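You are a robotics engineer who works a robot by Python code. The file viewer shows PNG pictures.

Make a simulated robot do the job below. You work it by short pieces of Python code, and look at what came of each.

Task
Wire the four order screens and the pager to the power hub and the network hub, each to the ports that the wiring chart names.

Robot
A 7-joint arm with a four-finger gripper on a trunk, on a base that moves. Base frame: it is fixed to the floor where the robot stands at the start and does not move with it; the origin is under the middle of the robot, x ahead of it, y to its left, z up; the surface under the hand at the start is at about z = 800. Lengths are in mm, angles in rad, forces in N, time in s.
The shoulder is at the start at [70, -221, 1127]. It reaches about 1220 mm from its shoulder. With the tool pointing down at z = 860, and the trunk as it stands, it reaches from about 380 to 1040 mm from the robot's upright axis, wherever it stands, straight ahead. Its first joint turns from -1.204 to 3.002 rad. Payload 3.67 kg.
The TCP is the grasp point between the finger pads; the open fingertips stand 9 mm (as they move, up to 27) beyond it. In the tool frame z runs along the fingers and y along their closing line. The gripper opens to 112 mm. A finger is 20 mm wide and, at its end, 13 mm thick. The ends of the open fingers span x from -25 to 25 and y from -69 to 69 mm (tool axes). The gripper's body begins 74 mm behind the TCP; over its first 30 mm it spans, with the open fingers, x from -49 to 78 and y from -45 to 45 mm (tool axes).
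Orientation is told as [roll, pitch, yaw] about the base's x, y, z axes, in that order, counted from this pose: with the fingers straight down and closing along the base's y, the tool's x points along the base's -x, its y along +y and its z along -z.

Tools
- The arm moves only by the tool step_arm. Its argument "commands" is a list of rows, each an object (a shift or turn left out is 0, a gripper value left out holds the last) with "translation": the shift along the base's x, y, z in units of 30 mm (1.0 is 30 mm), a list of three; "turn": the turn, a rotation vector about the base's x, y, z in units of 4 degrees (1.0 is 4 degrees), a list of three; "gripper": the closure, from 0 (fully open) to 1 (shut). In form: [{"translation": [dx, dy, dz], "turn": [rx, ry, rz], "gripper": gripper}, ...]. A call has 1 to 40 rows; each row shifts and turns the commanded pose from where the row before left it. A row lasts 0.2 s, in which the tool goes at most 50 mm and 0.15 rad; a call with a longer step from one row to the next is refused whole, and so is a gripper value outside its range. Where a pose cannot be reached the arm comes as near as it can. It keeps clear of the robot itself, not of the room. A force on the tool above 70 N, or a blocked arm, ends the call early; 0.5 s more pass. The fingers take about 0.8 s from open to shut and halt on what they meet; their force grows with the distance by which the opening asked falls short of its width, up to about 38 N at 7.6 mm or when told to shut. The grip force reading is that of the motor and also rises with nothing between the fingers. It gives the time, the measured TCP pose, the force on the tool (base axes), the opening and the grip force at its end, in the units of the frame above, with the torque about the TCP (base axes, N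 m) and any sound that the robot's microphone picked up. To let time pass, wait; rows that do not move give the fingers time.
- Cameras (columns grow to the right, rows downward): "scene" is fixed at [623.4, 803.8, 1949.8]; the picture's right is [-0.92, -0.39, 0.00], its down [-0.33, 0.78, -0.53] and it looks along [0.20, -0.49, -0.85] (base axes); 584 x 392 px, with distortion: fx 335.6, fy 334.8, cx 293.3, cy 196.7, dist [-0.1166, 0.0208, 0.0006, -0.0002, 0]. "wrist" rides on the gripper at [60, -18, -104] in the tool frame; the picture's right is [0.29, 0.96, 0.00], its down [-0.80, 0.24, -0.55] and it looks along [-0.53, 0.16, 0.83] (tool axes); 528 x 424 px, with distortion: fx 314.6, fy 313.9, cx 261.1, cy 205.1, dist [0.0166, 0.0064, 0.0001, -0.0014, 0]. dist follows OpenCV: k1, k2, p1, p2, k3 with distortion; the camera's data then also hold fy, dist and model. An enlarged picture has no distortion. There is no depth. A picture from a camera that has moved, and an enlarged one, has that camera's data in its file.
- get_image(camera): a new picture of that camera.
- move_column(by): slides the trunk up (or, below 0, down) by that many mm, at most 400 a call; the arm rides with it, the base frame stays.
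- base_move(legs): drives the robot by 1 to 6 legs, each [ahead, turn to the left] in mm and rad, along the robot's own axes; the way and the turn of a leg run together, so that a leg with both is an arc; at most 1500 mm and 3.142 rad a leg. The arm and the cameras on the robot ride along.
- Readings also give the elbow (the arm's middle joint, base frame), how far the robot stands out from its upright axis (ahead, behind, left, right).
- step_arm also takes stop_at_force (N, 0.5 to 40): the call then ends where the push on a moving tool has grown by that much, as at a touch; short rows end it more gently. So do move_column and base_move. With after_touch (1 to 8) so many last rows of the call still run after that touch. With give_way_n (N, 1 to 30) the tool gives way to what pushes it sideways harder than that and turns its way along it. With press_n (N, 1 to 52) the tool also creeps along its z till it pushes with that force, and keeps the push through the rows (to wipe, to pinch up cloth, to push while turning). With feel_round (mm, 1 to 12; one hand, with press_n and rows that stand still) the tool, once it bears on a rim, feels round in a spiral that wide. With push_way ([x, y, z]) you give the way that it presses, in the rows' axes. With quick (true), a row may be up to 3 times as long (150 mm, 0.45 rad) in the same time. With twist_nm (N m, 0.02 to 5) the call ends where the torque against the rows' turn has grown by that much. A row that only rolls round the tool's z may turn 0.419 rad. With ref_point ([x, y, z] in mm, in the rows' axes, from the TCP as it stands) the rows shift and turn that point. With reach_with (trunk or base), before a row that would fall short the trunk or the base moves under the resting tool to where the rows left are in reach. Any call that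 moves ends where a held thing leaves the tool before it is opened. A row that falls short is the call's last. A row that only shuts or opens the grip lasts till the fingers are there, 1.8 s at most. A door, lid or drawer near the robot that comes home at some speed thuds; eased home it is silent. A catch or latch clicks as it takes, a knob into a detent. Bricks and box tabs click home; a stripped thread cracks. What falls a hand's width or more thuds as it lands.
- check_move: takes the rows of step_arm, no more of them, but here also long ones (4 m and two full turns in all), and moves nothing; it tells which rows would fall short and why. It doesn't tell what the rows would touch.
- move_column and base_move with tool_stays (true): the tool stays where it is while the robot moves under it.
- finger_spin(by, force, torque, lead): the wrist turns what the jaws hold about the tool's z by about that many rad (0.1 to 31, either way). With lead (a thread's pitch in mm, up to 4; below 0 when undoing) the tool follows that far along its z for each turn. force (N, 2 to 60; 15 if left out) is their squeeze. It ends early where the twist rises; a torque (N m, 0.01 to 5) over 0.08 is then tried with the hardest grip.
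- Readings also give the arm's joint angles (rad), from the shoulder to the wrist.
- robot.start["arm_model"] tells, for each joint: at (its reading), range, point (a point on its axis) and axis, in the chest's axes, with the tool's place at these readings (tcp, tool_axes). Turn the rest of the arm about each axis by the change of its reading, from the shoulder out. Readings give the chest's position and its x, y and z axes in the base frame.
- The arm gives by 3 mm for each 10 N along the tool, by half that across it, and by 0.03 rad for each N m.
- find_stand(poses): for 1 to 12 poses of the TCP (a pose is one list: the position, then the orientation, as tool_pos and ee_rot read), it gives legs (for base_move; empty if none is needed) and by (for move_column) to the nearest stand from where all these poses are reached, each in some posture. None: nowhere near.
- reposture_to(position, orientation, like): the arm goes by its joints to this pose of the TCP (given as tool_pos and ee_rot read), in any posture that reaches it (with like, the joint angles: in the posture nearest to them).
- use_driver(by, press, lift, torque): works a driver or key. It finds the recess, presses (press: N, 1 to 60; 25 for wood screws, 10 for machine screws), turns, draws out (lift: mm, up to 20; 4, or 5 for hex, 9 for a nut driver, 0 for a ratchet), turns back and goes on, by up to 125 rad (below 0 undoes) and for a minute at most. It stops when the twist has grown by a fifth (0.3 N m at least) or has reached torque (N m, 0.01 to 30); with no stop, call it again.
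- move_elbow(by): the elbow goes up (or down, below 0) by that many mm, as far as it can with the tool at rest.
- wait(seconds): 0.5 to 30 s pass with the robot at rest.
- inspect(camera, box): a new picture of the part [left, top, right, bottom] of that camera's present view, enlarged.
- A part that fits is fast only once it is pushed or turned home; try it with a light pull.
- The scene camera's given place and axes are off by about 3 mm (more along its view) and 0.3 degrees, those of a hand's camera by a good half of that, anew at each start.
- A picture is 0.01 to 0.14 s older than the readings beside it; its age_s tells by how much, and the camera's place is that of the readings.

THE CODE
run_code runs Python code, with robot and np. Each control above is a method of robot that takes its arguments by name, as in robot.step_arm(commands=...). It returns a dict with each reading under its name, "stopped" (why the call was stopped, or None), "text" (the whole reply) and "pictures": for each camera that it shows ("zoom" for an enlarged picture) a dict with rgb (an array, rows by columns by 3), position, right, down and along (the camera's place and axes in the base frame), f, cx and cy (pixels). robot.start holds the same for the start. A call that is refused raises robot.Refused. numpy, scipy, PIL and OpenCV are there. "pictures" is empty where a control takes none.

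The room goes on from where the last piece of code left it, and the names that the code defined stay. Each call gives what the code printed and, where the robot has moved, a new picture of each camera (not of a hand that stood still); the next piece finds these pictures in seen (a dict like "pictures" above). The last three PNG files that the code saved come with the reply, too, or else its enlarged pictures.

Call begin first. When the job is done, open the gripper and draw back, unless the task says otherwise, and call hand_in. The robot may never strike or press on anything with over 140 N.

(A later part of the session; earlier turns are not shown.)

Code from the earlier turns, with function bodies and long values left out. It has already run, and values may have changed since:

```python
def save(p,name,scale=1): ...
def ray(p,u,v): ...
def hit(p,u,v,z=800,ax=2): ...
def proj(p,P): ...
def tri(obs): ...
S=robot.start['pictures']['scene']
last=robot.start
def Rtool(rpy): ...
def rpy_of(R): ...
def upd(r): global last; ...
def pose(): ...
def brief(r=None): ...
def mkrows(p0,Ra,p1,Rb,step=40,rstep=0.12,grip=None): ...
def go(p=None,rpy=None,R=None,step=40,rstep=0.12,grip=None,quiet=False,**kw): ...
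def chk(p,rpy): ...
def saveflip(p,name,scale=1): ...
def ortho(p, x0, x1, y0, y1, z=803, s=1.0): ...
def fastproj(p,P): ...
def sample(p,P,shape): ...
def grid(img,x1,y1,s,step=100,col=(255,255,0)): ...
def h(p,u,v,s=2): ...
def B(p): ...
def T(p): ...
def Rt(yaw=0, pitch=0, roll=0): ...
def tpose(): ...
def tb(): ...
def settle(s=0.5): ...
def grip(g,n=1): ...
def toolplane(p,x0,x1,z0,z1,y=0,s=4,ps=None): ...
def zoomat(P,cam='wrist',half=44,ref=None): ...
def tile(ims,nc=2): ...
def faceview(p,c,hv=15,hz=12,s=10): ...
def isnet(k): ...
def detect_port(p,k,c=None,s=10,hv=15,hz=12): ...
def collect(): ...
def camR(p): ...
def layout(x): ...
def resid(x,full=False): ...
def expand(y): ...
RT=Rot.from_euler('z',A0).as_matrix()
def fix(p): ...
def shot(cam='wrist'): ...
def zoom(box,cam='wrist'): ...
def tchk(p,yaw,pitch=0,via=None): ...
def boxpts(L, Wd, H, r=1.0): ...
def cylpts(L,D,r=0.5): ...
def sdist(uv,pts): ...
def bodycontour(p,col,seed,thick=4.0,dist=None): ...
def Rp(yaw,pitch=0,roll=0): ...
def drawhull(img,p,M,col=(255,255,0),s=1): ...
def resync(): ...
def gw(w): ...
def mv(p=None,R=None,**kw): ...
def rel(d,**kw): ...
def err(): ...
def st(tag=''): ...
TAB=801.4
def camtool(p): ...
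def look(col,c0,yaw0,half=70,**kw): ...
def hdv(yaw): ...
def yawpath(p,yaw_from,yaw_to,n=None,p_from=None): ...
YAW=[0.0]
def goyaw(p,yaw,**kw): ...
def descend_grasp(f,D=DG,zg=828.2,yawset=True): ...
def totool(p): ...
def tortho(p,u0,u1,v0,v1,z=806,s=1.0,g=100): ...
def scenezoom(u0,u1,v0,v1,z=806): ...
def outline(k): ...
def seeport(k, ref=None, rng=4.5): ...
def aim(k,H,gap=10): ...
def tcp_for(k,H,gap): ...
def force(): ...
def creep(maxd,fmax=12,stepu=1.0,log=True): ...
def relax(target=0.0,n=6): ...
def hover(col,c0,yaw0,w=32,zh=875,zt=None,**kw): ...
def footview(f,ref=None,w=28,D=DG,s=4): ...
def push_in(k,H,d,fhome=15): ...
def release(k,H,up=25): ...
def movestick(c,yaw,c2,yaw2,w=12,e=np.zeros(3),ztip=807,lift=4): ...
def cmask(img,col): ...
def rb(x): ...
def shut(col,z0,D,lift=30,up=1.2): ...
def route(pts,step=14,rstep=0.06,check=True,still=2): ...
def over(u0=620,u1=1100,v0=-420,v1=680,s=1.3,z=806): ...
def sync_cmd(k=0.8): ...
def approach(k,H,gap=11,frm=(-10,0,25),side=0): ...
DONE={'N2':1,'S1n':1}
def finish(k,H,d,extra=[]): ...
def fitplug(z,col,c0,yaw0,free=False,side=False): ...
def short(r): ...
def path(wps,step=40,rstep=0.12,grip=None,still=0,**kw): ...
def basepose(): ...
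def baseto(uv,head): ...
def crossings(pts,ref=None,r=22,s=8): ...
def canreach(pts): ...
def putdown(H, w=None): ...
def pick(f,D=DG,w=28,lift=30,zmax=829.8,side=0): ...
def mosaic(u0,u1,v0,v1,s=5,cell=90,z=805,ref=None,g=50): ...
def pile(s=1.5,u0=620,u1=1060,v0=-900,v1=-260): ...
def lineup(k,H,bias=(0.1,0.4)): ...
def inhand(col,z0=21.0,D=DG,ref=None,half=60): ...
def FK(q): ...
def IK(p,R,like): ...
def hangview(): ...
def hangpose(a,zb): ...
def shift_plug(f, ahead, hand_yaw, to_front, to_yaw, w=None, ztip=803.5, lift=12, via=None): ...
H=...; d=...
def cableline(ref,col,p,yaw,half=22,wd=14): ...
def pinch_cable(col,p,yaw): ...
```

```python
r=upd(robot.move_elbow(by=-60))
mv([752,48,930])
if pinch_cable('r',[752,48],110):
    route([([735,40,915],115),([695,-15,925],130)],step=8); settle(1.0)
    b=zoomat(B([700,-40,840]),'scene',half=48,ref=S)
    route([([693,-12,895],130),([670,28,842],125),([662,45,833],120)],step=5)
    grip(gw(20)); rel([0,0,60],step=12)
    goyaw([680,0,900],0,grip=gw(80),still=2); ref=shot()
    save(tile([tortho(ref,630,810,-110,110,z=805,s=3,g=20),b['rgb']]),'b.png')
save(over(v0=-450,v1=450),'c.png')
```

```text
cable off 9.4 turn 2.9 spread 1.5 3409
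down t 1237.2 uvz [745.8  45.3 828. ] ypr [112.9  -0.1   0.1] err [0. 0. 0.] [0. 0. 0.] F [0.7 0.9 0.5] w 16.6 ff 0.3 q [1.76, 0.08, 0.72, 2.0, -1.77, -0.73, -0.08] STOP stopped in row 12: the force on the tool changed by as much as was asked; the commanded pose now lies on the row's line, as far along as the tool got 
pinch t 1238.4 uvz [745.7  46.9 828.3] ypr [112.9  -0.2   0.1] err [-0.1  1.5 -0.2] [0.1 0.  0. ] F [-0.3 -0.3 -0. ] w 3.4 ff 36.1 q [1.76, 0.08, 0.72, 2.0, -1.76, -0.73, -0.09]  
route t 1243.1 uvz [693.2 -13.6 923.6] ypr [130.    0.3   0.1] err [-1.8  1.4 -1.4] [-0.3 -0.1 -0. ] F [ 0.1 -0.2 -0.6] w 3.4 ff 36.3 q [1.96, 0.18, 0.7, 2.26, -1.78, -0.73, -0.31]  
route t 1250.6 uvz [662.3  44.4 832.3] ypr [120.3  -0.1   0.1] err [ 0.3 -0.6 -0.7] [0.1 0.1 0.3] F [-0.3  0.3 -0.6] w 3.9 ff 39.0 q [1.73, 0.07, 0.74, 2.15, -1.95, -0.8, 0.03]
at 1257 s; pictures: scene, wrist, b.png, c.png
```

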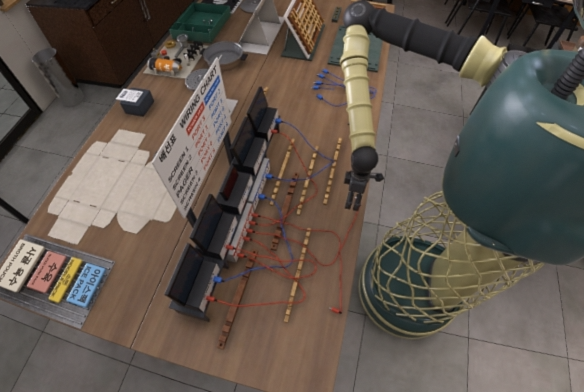

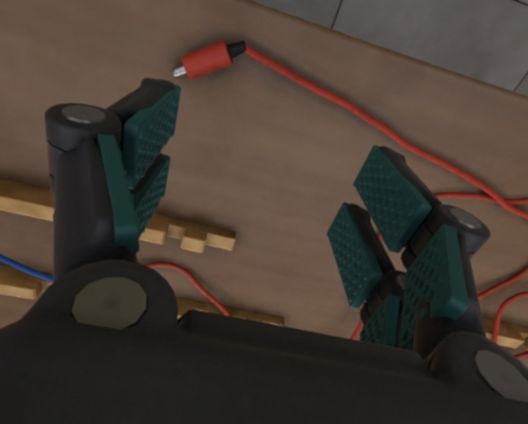

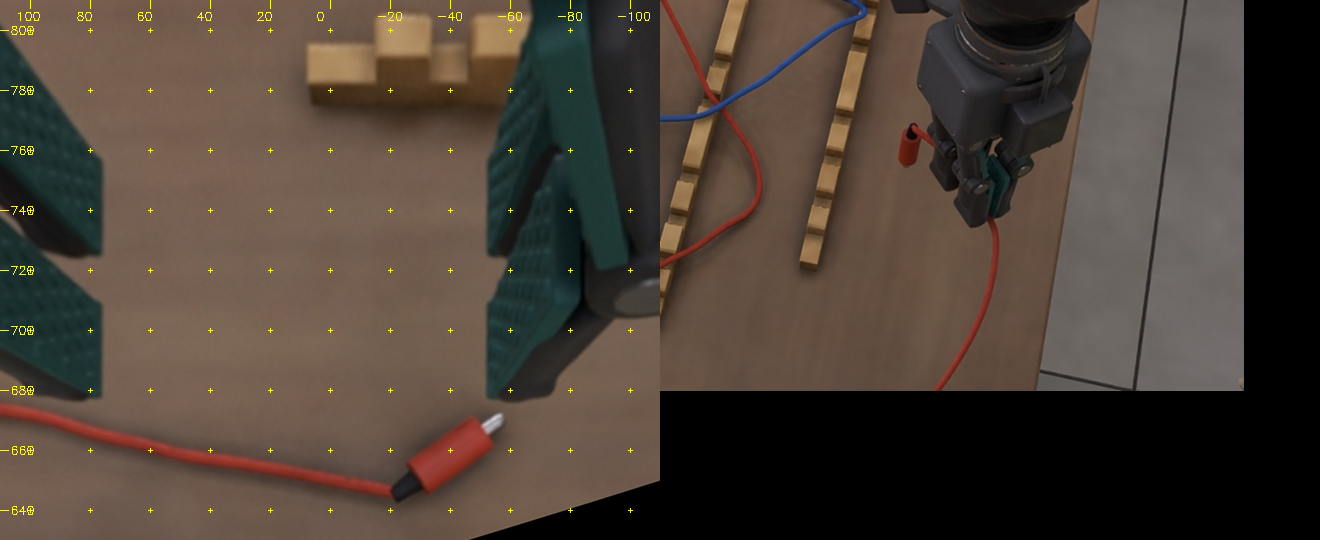

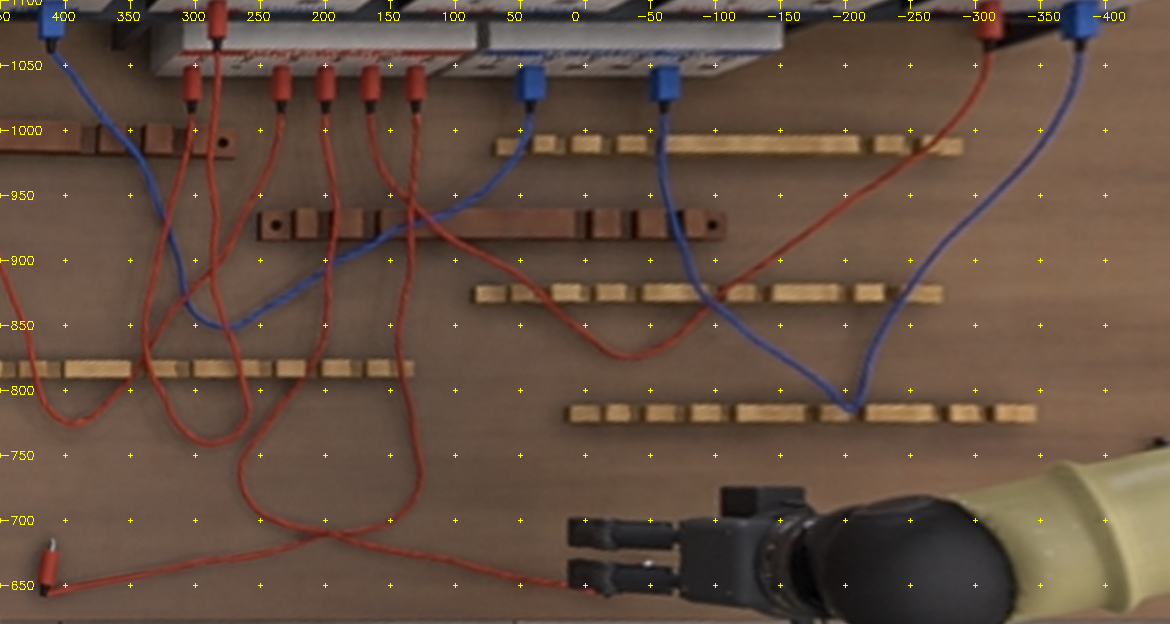

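```python
f=hover('r',[658,-40],-53,w=75,zt=900)
if f['mis']<0.4:
    shift_plug(f,-2,f['yaw'],[712,-125],-68,ztip=801.5,via=[(np.r_[f['front'][:2]+40*f['hd'][:2],841],f['yaw'])])
    f=hover('r',[707,-113],-68,w=75,zt=890); ref=shot()
    save(tile([f['im'],footview(f,ref,w=24)],3),'b.png',1.0)
```

```text
hover t 1260.1 uvz [645.9 -23.4 874.4] ypr [-53.    0.2  -0.1] err [-0.1  0.7 -0.6] [0.1 0.2 0. ] F [0.5 0.2 0. ] w 74.2 ff 0.1 q [1.5, 0.46, 1.02, 2.3, -2.03, -1.2, 2.84]  
plug r front [664.9 -50.4 807.9] yaw -54.4 misfit 0.13 
down t 1264.8 uvz [663.8 -48.8 829.5] ypr [-54.5   0.2  -0.1] err [ 0. -0.  1.] [ 0.1  0.2 -0.1] F [0.4 0.2 0. ] w 22.8 ff 0.1 q [1.47, 0.51, 0.98, 2.25, -2.08, -1.15, 2.8]  
pinch t 1266.0 uvz [662.7 -48.1 828.8] ypr [-54.5   0.2   0. ] err [-1.1  0.7  0.3] [ 0.1  0.1 -0.1] F [ 0.  -0.1  0.2] w 13.3 ff 22.5 q [1.47, 0.51, 0.98, 2.25, -2.08, -1.15, 2.8]  
route t 1270.2 uvz [ 713.  -121.4  841.6] ypr [-68.    0.2  -0.1] err [1.8 1.8 1.1] [ 0.1  0.2 -0. ] F [-0.1 -0.1 -0.3] w 13.3 ff 21.9 q [1.53, 0.67, 0.96, 2.22, -2.02, -1.1, 2.83]  
hover t 1278.5 uvz [699.6 -94.4 875.2] ypr [-68.   -0.3  -0.1] err [0.1 0.  0.2] [-0.3 -0.  -0. ] F [-0.   0.5 -0.4] w 74.4 ff 0.0 q [1.58, 0.61, 0.97, 2.27, -1.97, -1.13, 2.9]  
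plug r front [ 721.4 -121.9  807.9] yaw -67.7 misfit 0.13
at 1278 s; pictures: scene, wrist, b.png
```

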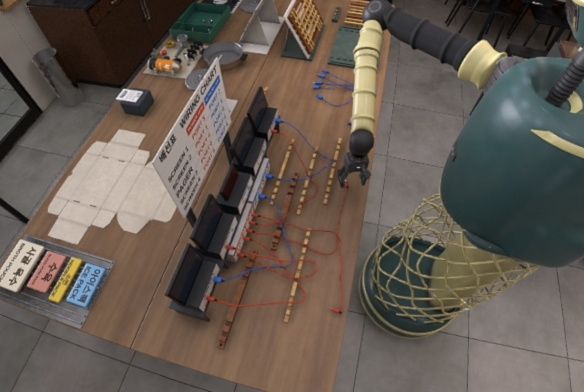

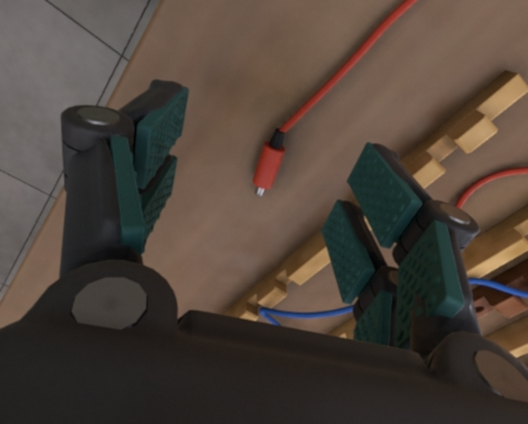

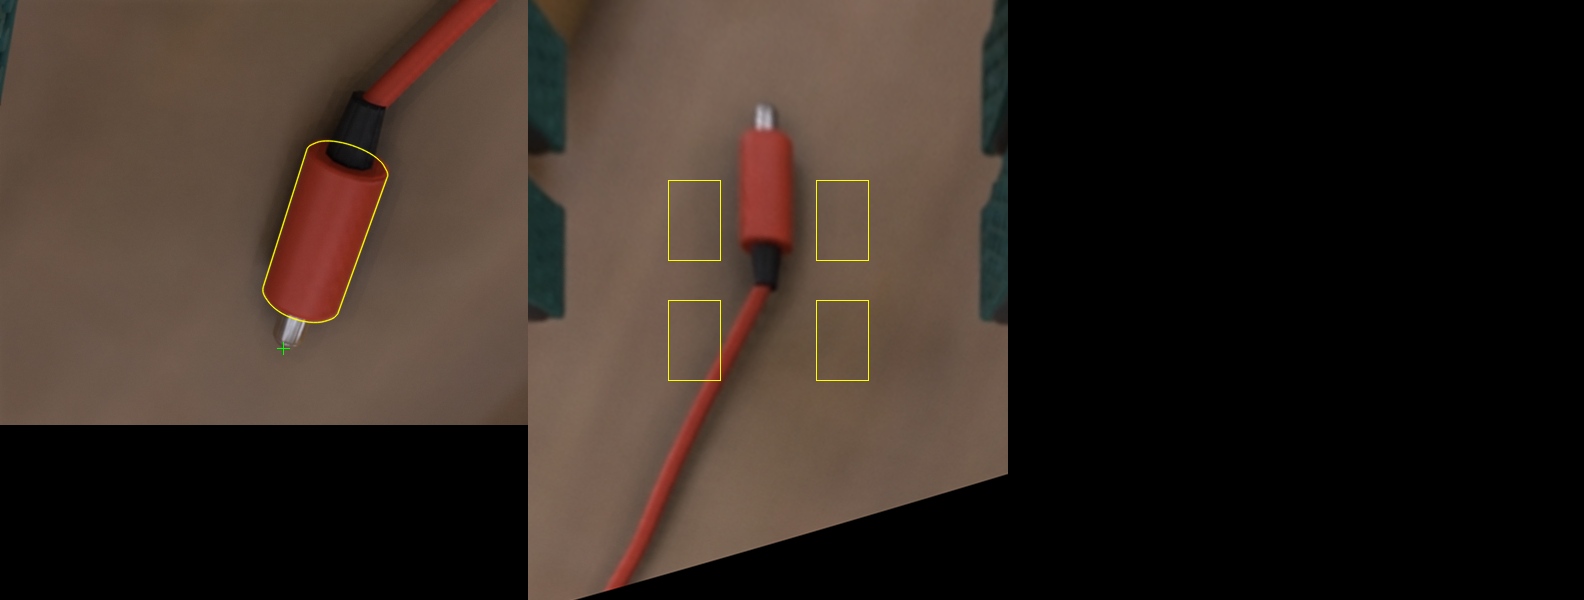

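```python
H=pick(f,w=38,lift=25)
if H:
    r=route([([715,50,980],-50),([735,210,1130],-20),([800,225,1200],0),([815,185,1150],0),([900,165,1040],0),([975,142,985],0)],step=14)
    if r and approach('PGp',H,side=-2):
        d,H,ims=lineup('PGp',H,bias=(0,0.4)); save(tile(ims,3),'a.png',1.0)
```

```text
plug r front [ 721.3 -121.9  807.9] yaw -67.6 misfit 0.1 
fine [0.4 0.3 0. ]
touch at 826.2 829.4 True F [-0.1 -0.4  1.6]
shut t 1285.7 uvz [707.3 -90.8 828.1] ypr [-67.6  -0.3  -0.1] err [-0.2 -1.3 -2.5] [-0.1 -0.  -0.1] F [ 0.1 -0.1 -0.3] w 13.0 ff 37.9 q [1.53, 0.58, 0.93, 2.2, -2.03, -1.08, 2.9]  
in hand [-34.6  -0.7  20.7   0.4  -0.1   0. ] tip [-44.1  -0.6  20.6] cost 16.8 189
route t 1300.3 uvz [975.5 140.7 983.8] ypr [ 0.  -0.1  0.3] err [ 0.5 -1.3 -1.2] [ 0.3 -0.1  0. ] F [-0.1 -0.2 -0. ] w 12.8 ff 37.7 q [1.61, 0.15, 1.26, 1.49, -1.5, -1.27, 1.29]  
before PGp t 1303.5 uvz [1014.2  140.2  941.6] ypr [ 0.  -0.1 -0.2] err [ 1.5 -0.4 -0.4] [-0.2 -0.1  0. ] F [0.1 0.3 0.1] w 12.8 ff 37.8 q [1.57, 0.1, 1.22, 1.35, -1.49, -1.23, 1.2]  
in hand [-34.7  -0.6  20.7   0.7  -0.1   0. ] tip [-44.2  -0.5  20.6] cost 27.7 139
PGp seen off [ 0.  -1.  -0.3] q 0.9 port-tip [ 9.87  3.13 -0.46] tool [1013.5  138.6  942.6] [1014.2  140.2  941.6]
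PGp seen off [ 0.   0.2 -0.6] q 0.42 port-tip [ 7.84 -1.23  1.48] tool [1016.   144.2  940.6] [1015.1  144.8  941.1]
PGp seen off [ 0.  -0.2 -0.3] q 0.53 port-tip [ 8.16  0.27 -0.54] tool [1014.9  142.3  942.6] [1016.5  143.1  943.3]
at 1306 s; pictures: scene, wrist, a.png
```

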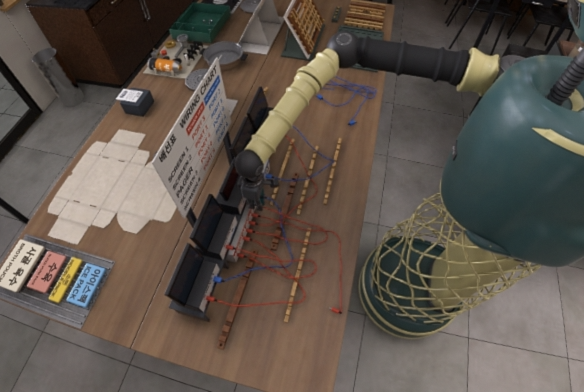

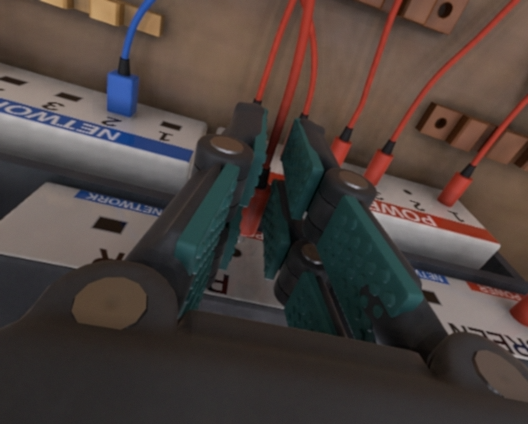

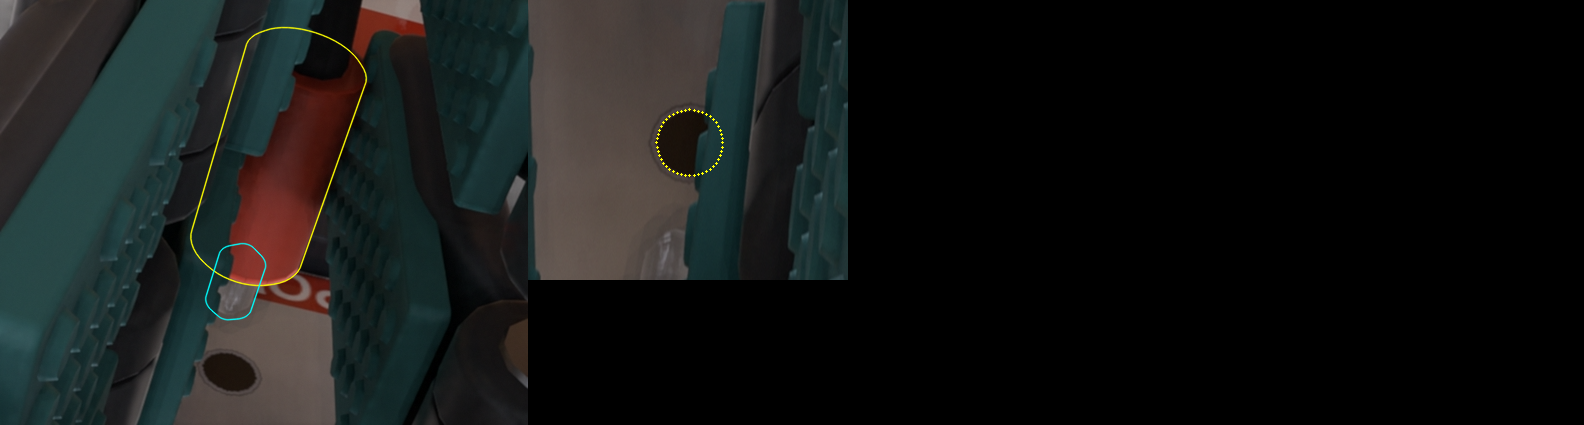

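```python
st()
if finish('PGp',H,d):
    rel([-50,0,40])
    r=route([([850,-200,1080],0),([740,-660,1100],0)],step=35,rstep=.12); grip(0); ref=shot()
    save(tortho(zoom([60,0,440,270]),630,1040,-880,-400,z=804,s=2.6,g=50),'b.png')
    save(over(v0=-450,v1=600),'c.png')
print(sorted(DONE))
```

```text
 t 1305.5 uvz [1016.5  143.1  943.3] ypr [ 0.  -0.2 -0.2] err [2.  0.3 0.7] [-0.2 -0.2  0. ] F [ 0. -0.  0.] w 12.8 ff 37.8 q [1.55, 0.1, 1.24, 1.34, -1.51, -1.24, 1.2]  
-1.6:(-0.4 0.2 -0.1) -0.5:(-0.1 0.2 -0.3) 0.5:(-0.1 0.3 -0.2) 1.1:(-1.2 -0.6 0.2) 1.7:(-2.6 -0.7 0.1) 2.5:(-3.5 -0.6 0.6) 3.1:(-4.7 -1.6 0.3) 3.7:(-5.9 -0.3 0.6) 4.3:(-7.3 -1.6 0.6) 5.4:(-7.1 -0.7 0.3) 5.9:(-8.8 -0.7 0.5) 6.3:(-10.6 -2.2 0.9) 8.2:(-7.7 -0.3 0.4) 9.1:(-8.0 -0.6 -1.2) 10.2:(-7.7 -0.7 0.5) snap 10.7:(-9.5 -2.0 0.7) 10.7:(-12.6 -1.4 0.4) 9.9:(-18.8 -2.5 0.8)
PGp home side shift [-1.1 -0.1]
light pull [2.1 2.2 0.2] drew 0.5 
off t 1335.8 uvz [1005.2  142.2  992.5] ypr [ 0.1 -0.1 -0.2] err [ 0.1 -0.6 -0.1] [-0.2 -0.1  0.1] F [ 0.  -0.2  0.1] w 21.5 ff 0.1 q [1.6, 0.13, 1.27, 1.4, -1.49, -1.28, 1.22]  
route t 1342.8 uvz [ 741.4 -659.6 1098.7] ypr [ 0.1 -0.1 -0.2] err [ 1.4  0.4 -1.3] [-0.2 -0.1  0.1] F [-0.1 -0.1  0.1] w 21.5 ff 0.1 q [2.01, 1.66, 1.12, 1.97, -1.62, -1.57, 0.29]  
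['N2', 'N5', 'P1', 'P3', 'P4', 'P5', 'P6', 'PGp', 'S1n', 'S1p', 'S2p', 'S4n', 'S4p']
at 1345 s; pictures: scene, wrist, a.png, b.png, c.png
```

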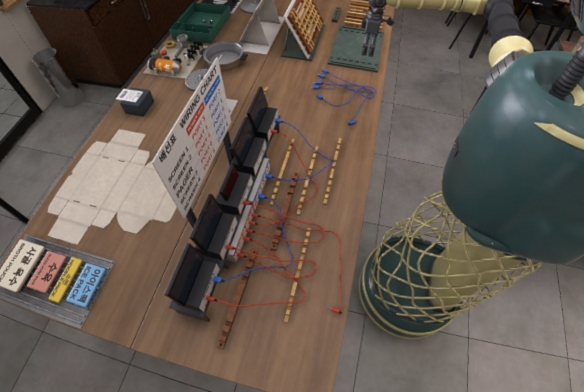

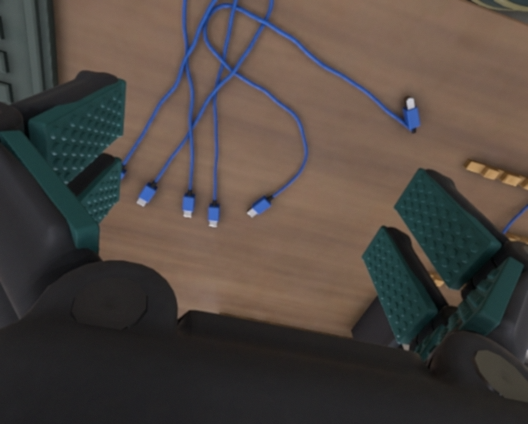

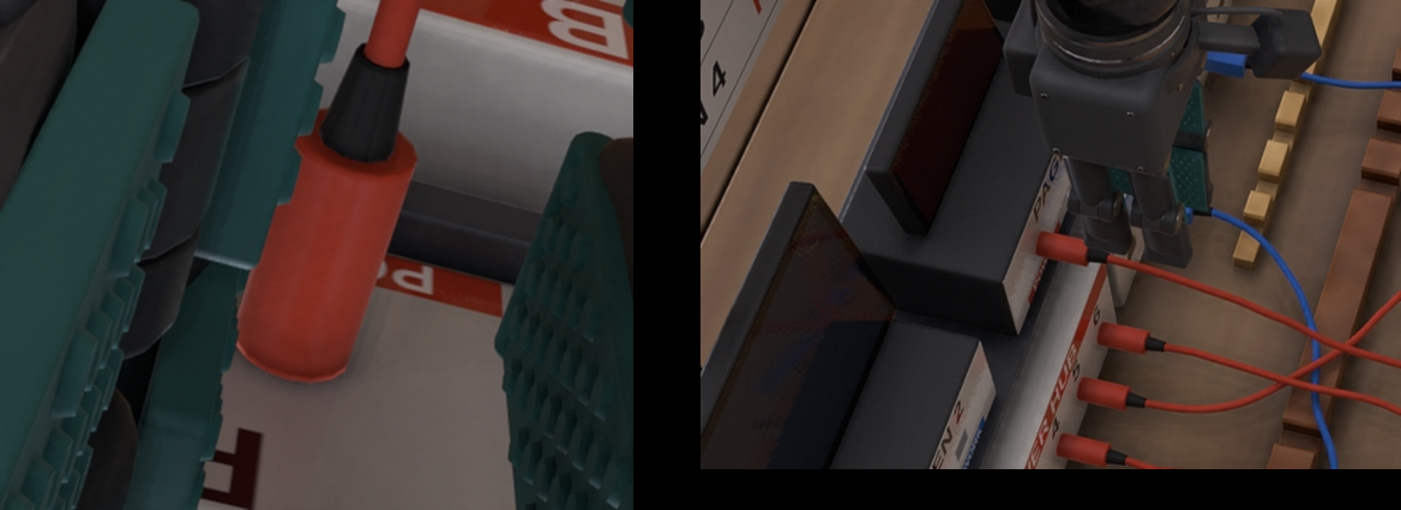

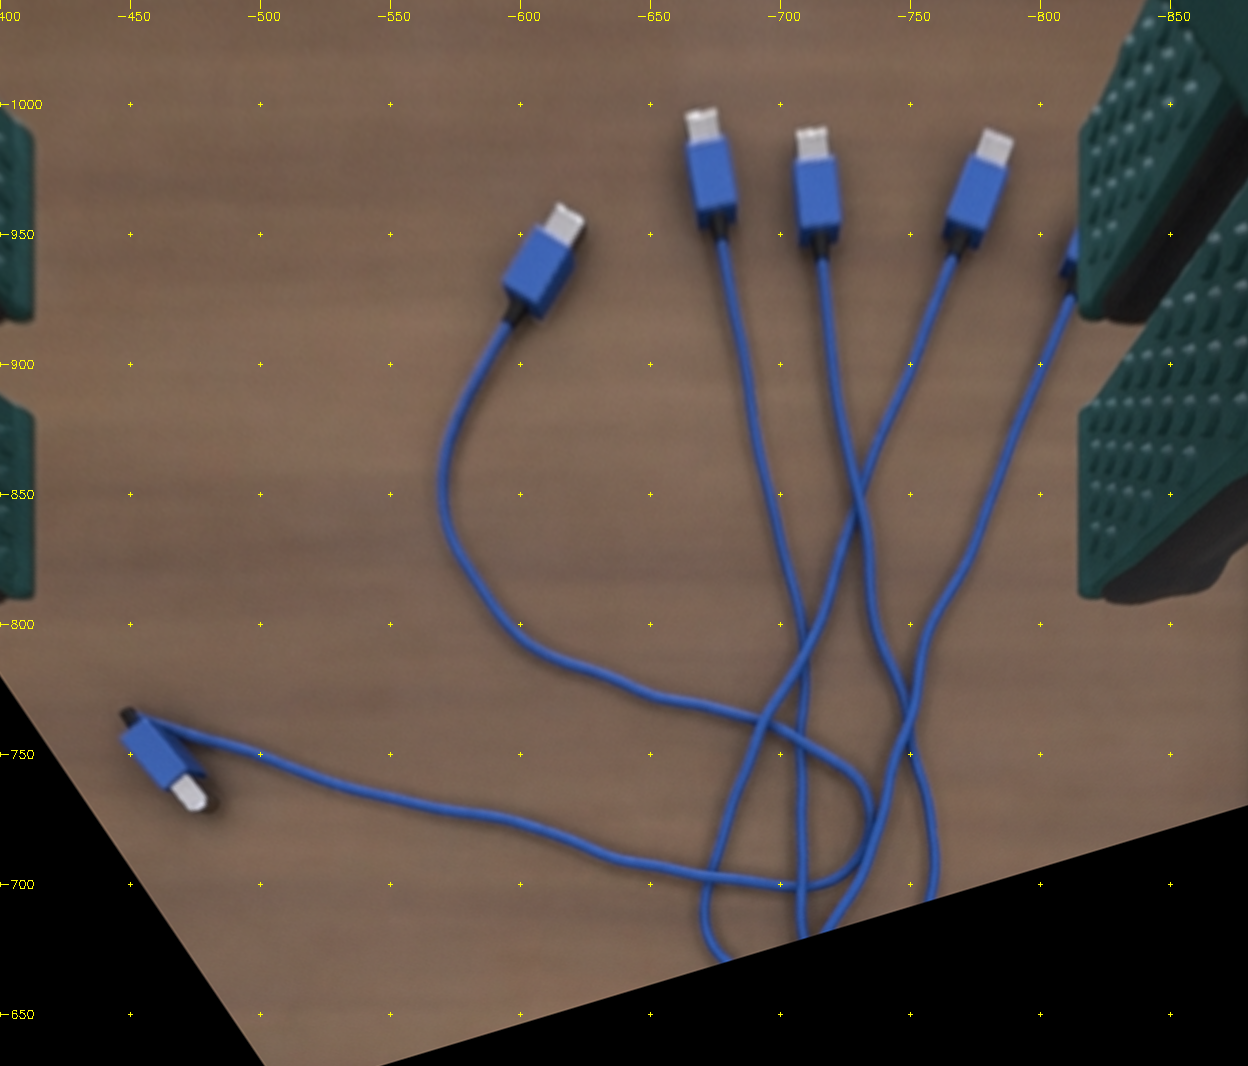

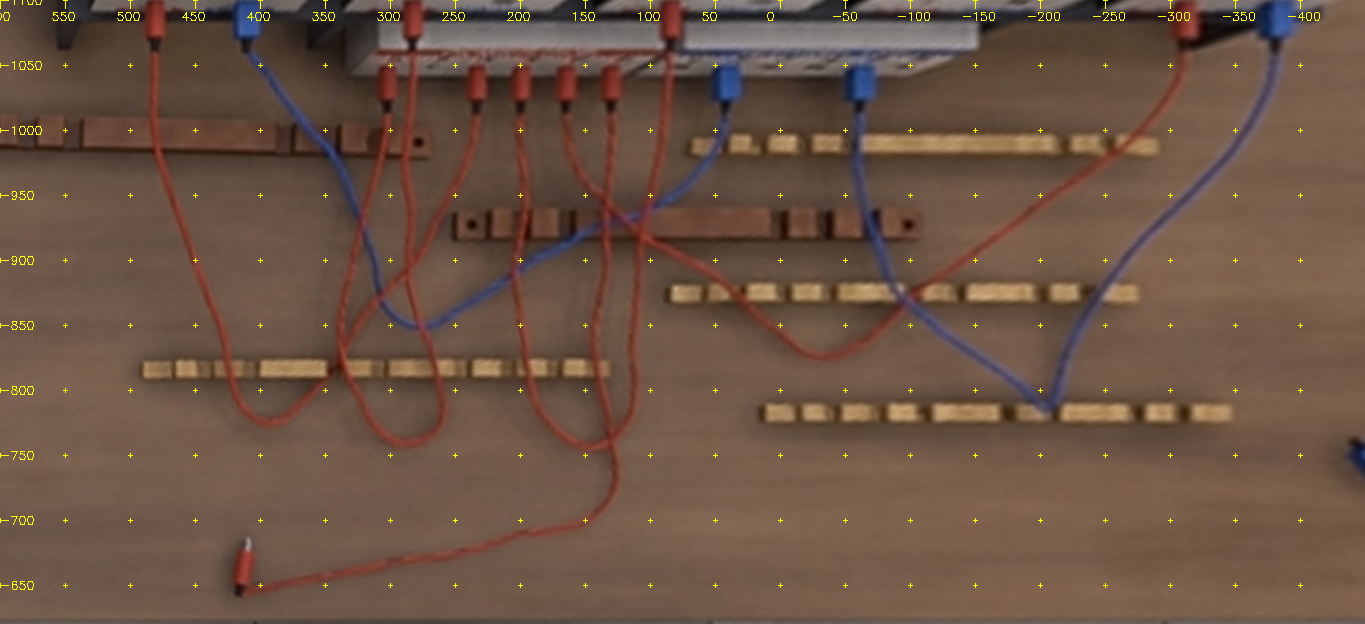

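```python
f=hover('b',[948,-820],-18,w=75,zt=1000); ref=shot()
save(tile([f['im'],footview(f,ref,w=28)],3),'b.png',1.0)
canreach([([850,-775,930],-18),([750,-745,1050],-30),([700,-725,1160],-50),([700,-725,1540],-50)])
```

```text
hover t 1350.2 uvz [ 930.7 -814.7  874.3] ypr [-17.8  -0.1  -0.1] err [ 1.7 -0.9 -0.7] [-0.1 -0.   0.2] F [ 0.2  0.  -0.1] w 75.0 ff 0.0 q [1.66, 1.16, 0.91, 1.12, -1.27, -1.06, 0.16]  
plug b front [ 956.2 -822.6  807.4] yaw -21.4 misfit 0.15 
9 every row is in reach
at 1350 s; pictures: scene, wrist, b.png
```

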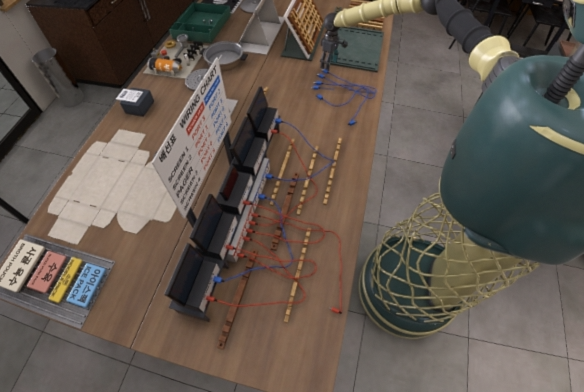

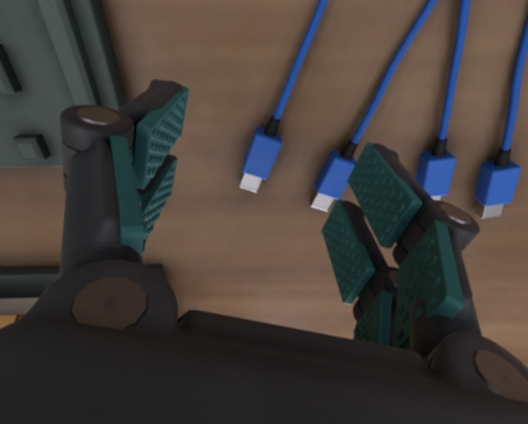

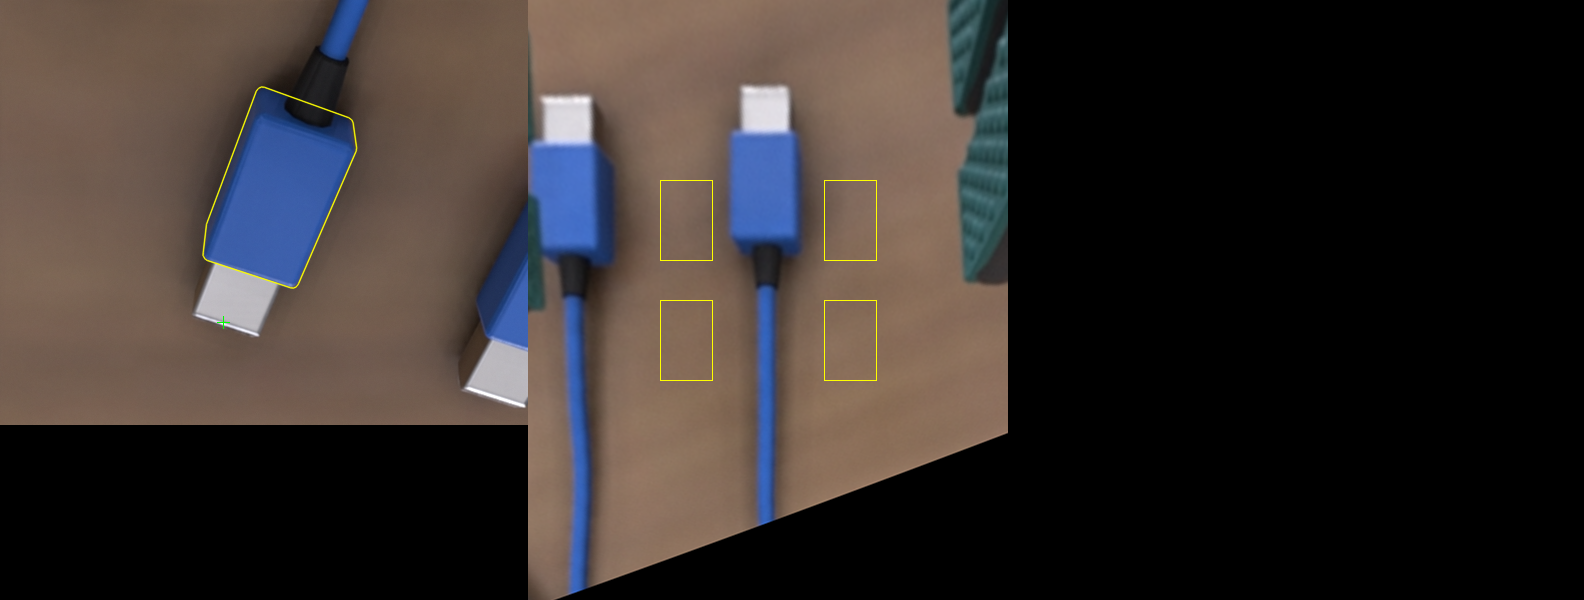

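```python
H=pick(f,w=28,lift=25)
if H:
    ims=[]
    route([([850,-775,930],-20),([760,-745,1050],-30),([715,-715,1160],-40)],step=12); ims.append(pile(s=1.2))
    for z_ in (1260,1340,1410):
        if not route([([712,-705,z_],-40)],step=7): break
        ims.append(pile(s=1.2))
    save(tile(ims,2),'a.png')
```

```text
plug b front [ 956.8 -821.1  807.4] yaw -21.1 misfit 0.24 
fine [0.7 0.8 0. ]
touch at 826.7 827.6 True F [1.  0.3 0.3]
shut t 1358.3 uvz [ 926.9 -809.2  828.3] ypr [-21.6  -0.2  -0.2] err [ 1.1 -1.  -0.5] [-0.3 -0.1 -0. ] F [0.1 0.1 0.2] w 15.9 ff 37.6 q [1.57, 1.11, 0.88, 1.08, -1.22, -0.97, 0.21]  
in hand [-33.4  -0.5  20.9  -0.6   0.    0. ] tip [-46.4  -0.7  20.9] cost 4.1 91
route t 1367.5 uvz [ 715.4 -714.8 1161. ] ypr [-39.9   0.   -0.4] err [0.4 0.2 1. ] [-0.3  0.3  0.1] F [-0.7  0.4  0.4] w 15.9 ff 38.1 q [2.19, 1.73, 1.13, 1.92, -1.61, -1.77, 0.87]  
route t 1371.0 uvz [ 712.4 -705.3 1259.8] ypr [-39.9   0.   -0.4] err [ 0.4 -0.3 -0.2] [-0.3  0.3  0.1] F [ 0.  -0.3  0.2] w 15.9 ff 37.8 q [2.27, 1.68, 1.24, 1.9, -1.53, -1.94, 0.9]  
route t 1374.4 uvz [ 710.6 -704.9 1339.9] ypr [-39.9   0.   -0.4] err [-1.4  0.1 -0.1] [-0.3  0.3  0.1] F [ 0.3 -0.  -0.1] w 15.9 ff 37.9 q [2.3, 1.64, 1.29, 1.87, -1.49, -2.02, 0.92]  
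would fall short: row 1 (row 1: joint 3, 6 at its end (1 is at the shoulder); short by 23.0 mm and 0.0 rad; another posture of the arm reaches the last pose; with reach_with the robot looks for a place from which the rows are in reach)
at 1375 s; pictures: scene, wrist, a.png
```

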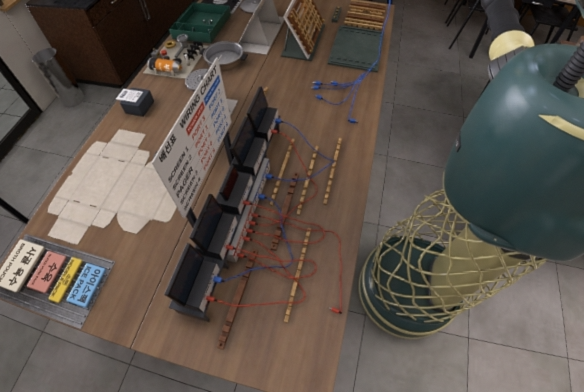

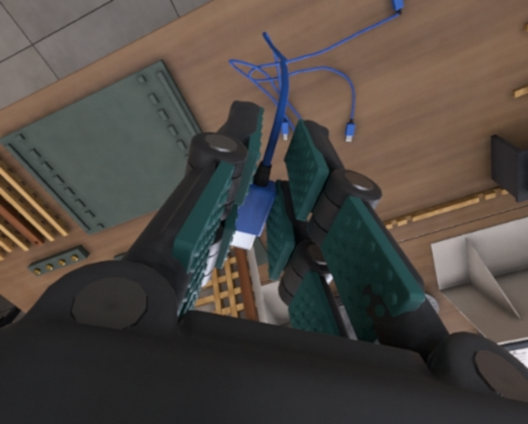

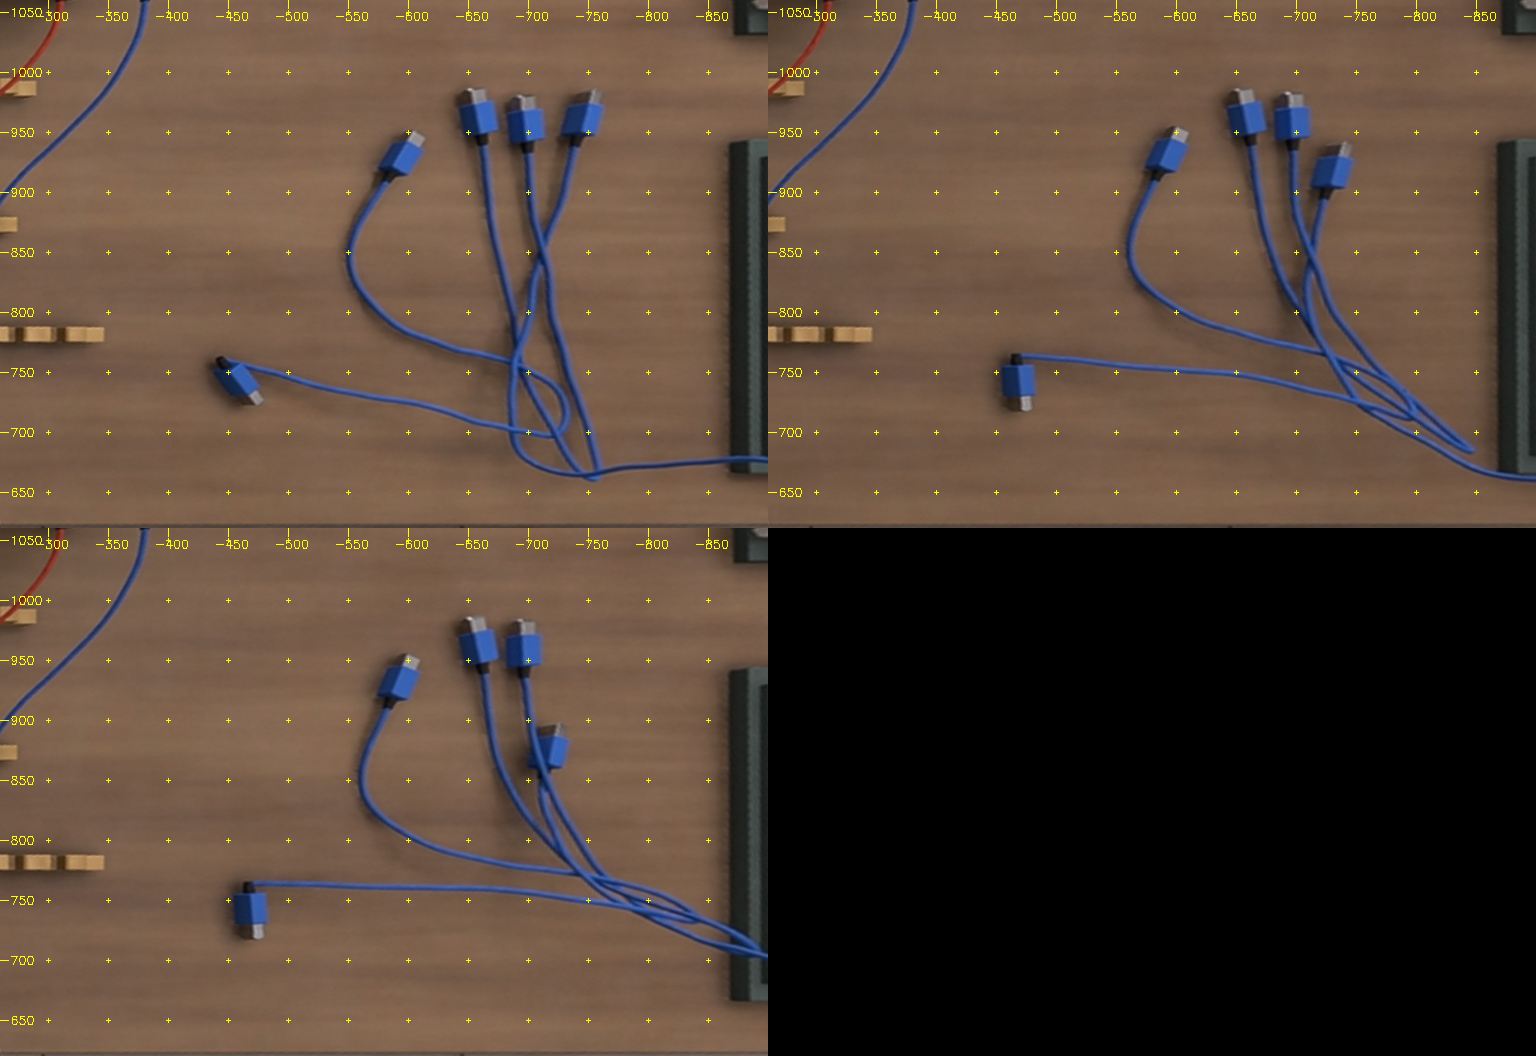

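```python
r=upd(robot.move_column(by=45,tool_stays=True)); settle(); resync(); sync_cmd(1.0); st(); print(last['trunk travel left (down, up)'])
r=upd(robot.move_elbow(by=80)); st()
def pileraw(): return zoomat(B([780,-690,850]),'scene',half=48,ref=S)['rgb']
ims=[pileraw()]
for p_ in ([760,-705,1345],[790,-705,1390],[790,-705,1440]):
    if not route([(p_,-40)],step=6): break
    ims.append(pileraw())
save(tile(ims,2),'a.png',1.3)
```

```text
t 1376.1 uvz [ 711.6 -704.9 1339.8] ypr [-39.9   0.   -0.4] err [0.1 0.  1. ] [-0.2 -0.  -0.1] F [ 0.1  0.1 -0.9] w 15.9 ff 37.6 q [2.22, 1.66, 1.32, 1.89, -1.51, -1.98, 0.91]  
[-840.0, 0.0]
 t 1380.5 uvz [ 710.9 -705.1 1338.9] ypr [-39.9   0.   -0.4] err [-0.5 -0.2  0.1] [-0.2 -0.  -0.1] F [ 0.8 -0.8  0. ] w 15.9 ff 37.7 q [0.87, 1.74, 2.53, 1.89, -1.39, -1.8, 0.89]  
route t 1384.0 uvz [ 759.9 -704.  1345.9] ypr [-39.8  -0.3   0.2] err [-0.1  1.   0.9] [-0.  -0.4  0.2] F [-0.  -0.2 -0.5] w 15.9 ff 37.9 q [1.01, 1.56, 2.5, 1.8, -1.5, -1.93, 0.91]  
route t 1386.7 uvz [ 789.  -704.5 1389.5] ypr [-39.8  -0.3   0.2] err [-1.   0.5 -0.5] [-0.  -0.4  0.2] F [ 0.   0.4 -0.8] w 15.9 ff 37.4 q [1.45, 1.47, 2.15, 1.71, -1.52, -2.02, 0.91]  
route t 1389.9 uvz [ 789.2 -705.3 1440. ] ypr [-39.8  -0.3   0.2] err [-0.8 -0.3  0. ] [-0.  -0.4  0.2] F [ 0.1 -0.1 -0.2] w 15.9 ff 38.1 q [2.28, 1.44, 1.33, 1.66, -1.44, -2.02, 0.89]
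at 1390 s; pictures: scene, wrist, a.png
```

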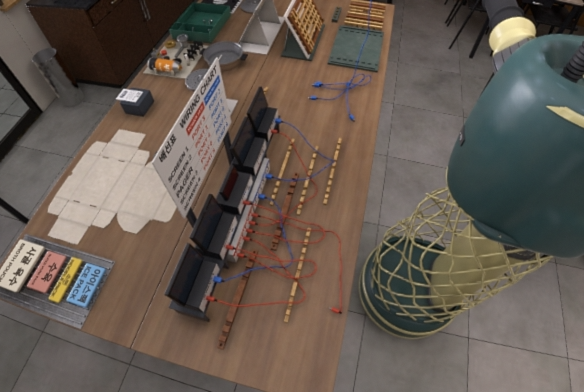

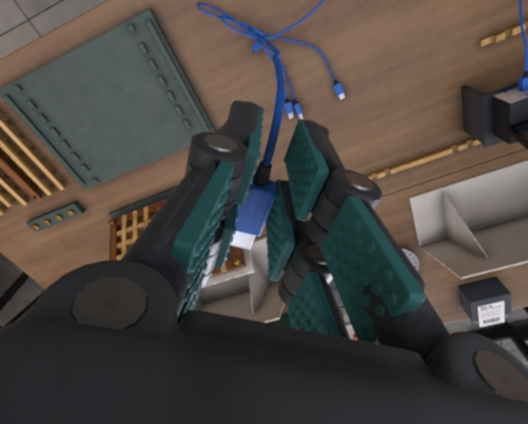

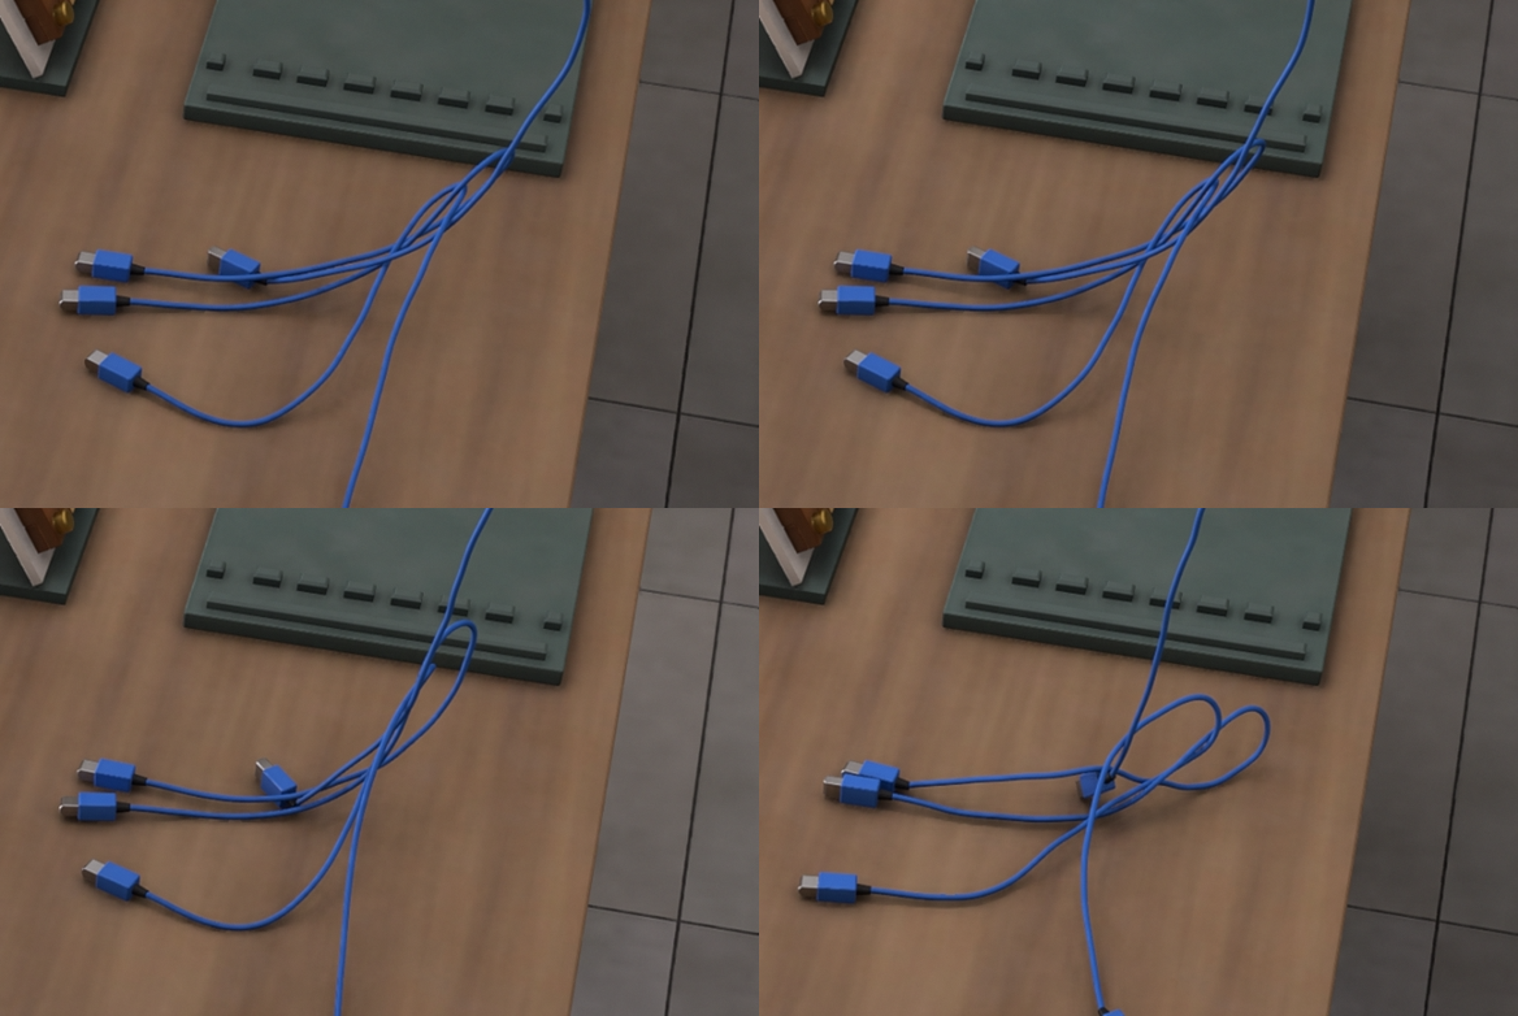

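```python
ims=[]
for p_ in ([790,-700,1465],[795,-695,1495],[800,-690,1530]):
    if not route([(p_,-40)],step=5): break
    ims.append(pileraw())
ims.append(pile(s=0.9))
save(tile(ims,2),'a.png',1.3)
```

```text
route t 1391.6 uvz [ 791.6 -697.5 1464.9] ypr [-39.8  -0.3   0.1] err [ 1.6  2.5 -0.1] [-0.1 -0.3  0.2] F [-0.  -0.2 -0.3] w 15.9 ff 37.9 q [2.5, 1.4, 1.11, 1.64, -1.4, -2.02, 0.9]  
route t 1393.7 uvz [ 795.8 -695.2 1496.5] ypr [-39.8  -0.2   0.1] err [ 0.8 -0.2  1.5] [-0.  -0.2  0.2] F [ 0.3  0.3 -0.1] w 15.9 ff 37.6 q [2.62, 1.35, 0.99, 1.59, -1.36, -2.01, 0.88]  
route t 1396.6 uvz [ 799.9 -691.8 1528.9] ypr [-39.8  -0.2   0.2] err [-0.1 -1.8 -1.1] [ 0.1 -0.3  0.2] F [ 0.1  0.1 -0.3] w 15.9 ff 37.7 q [2.7, 1.3, 0.91, 1.54, -1.31, -2.01, 0.86]
at 1397 s; pictures: scene, wrist, a.png
```

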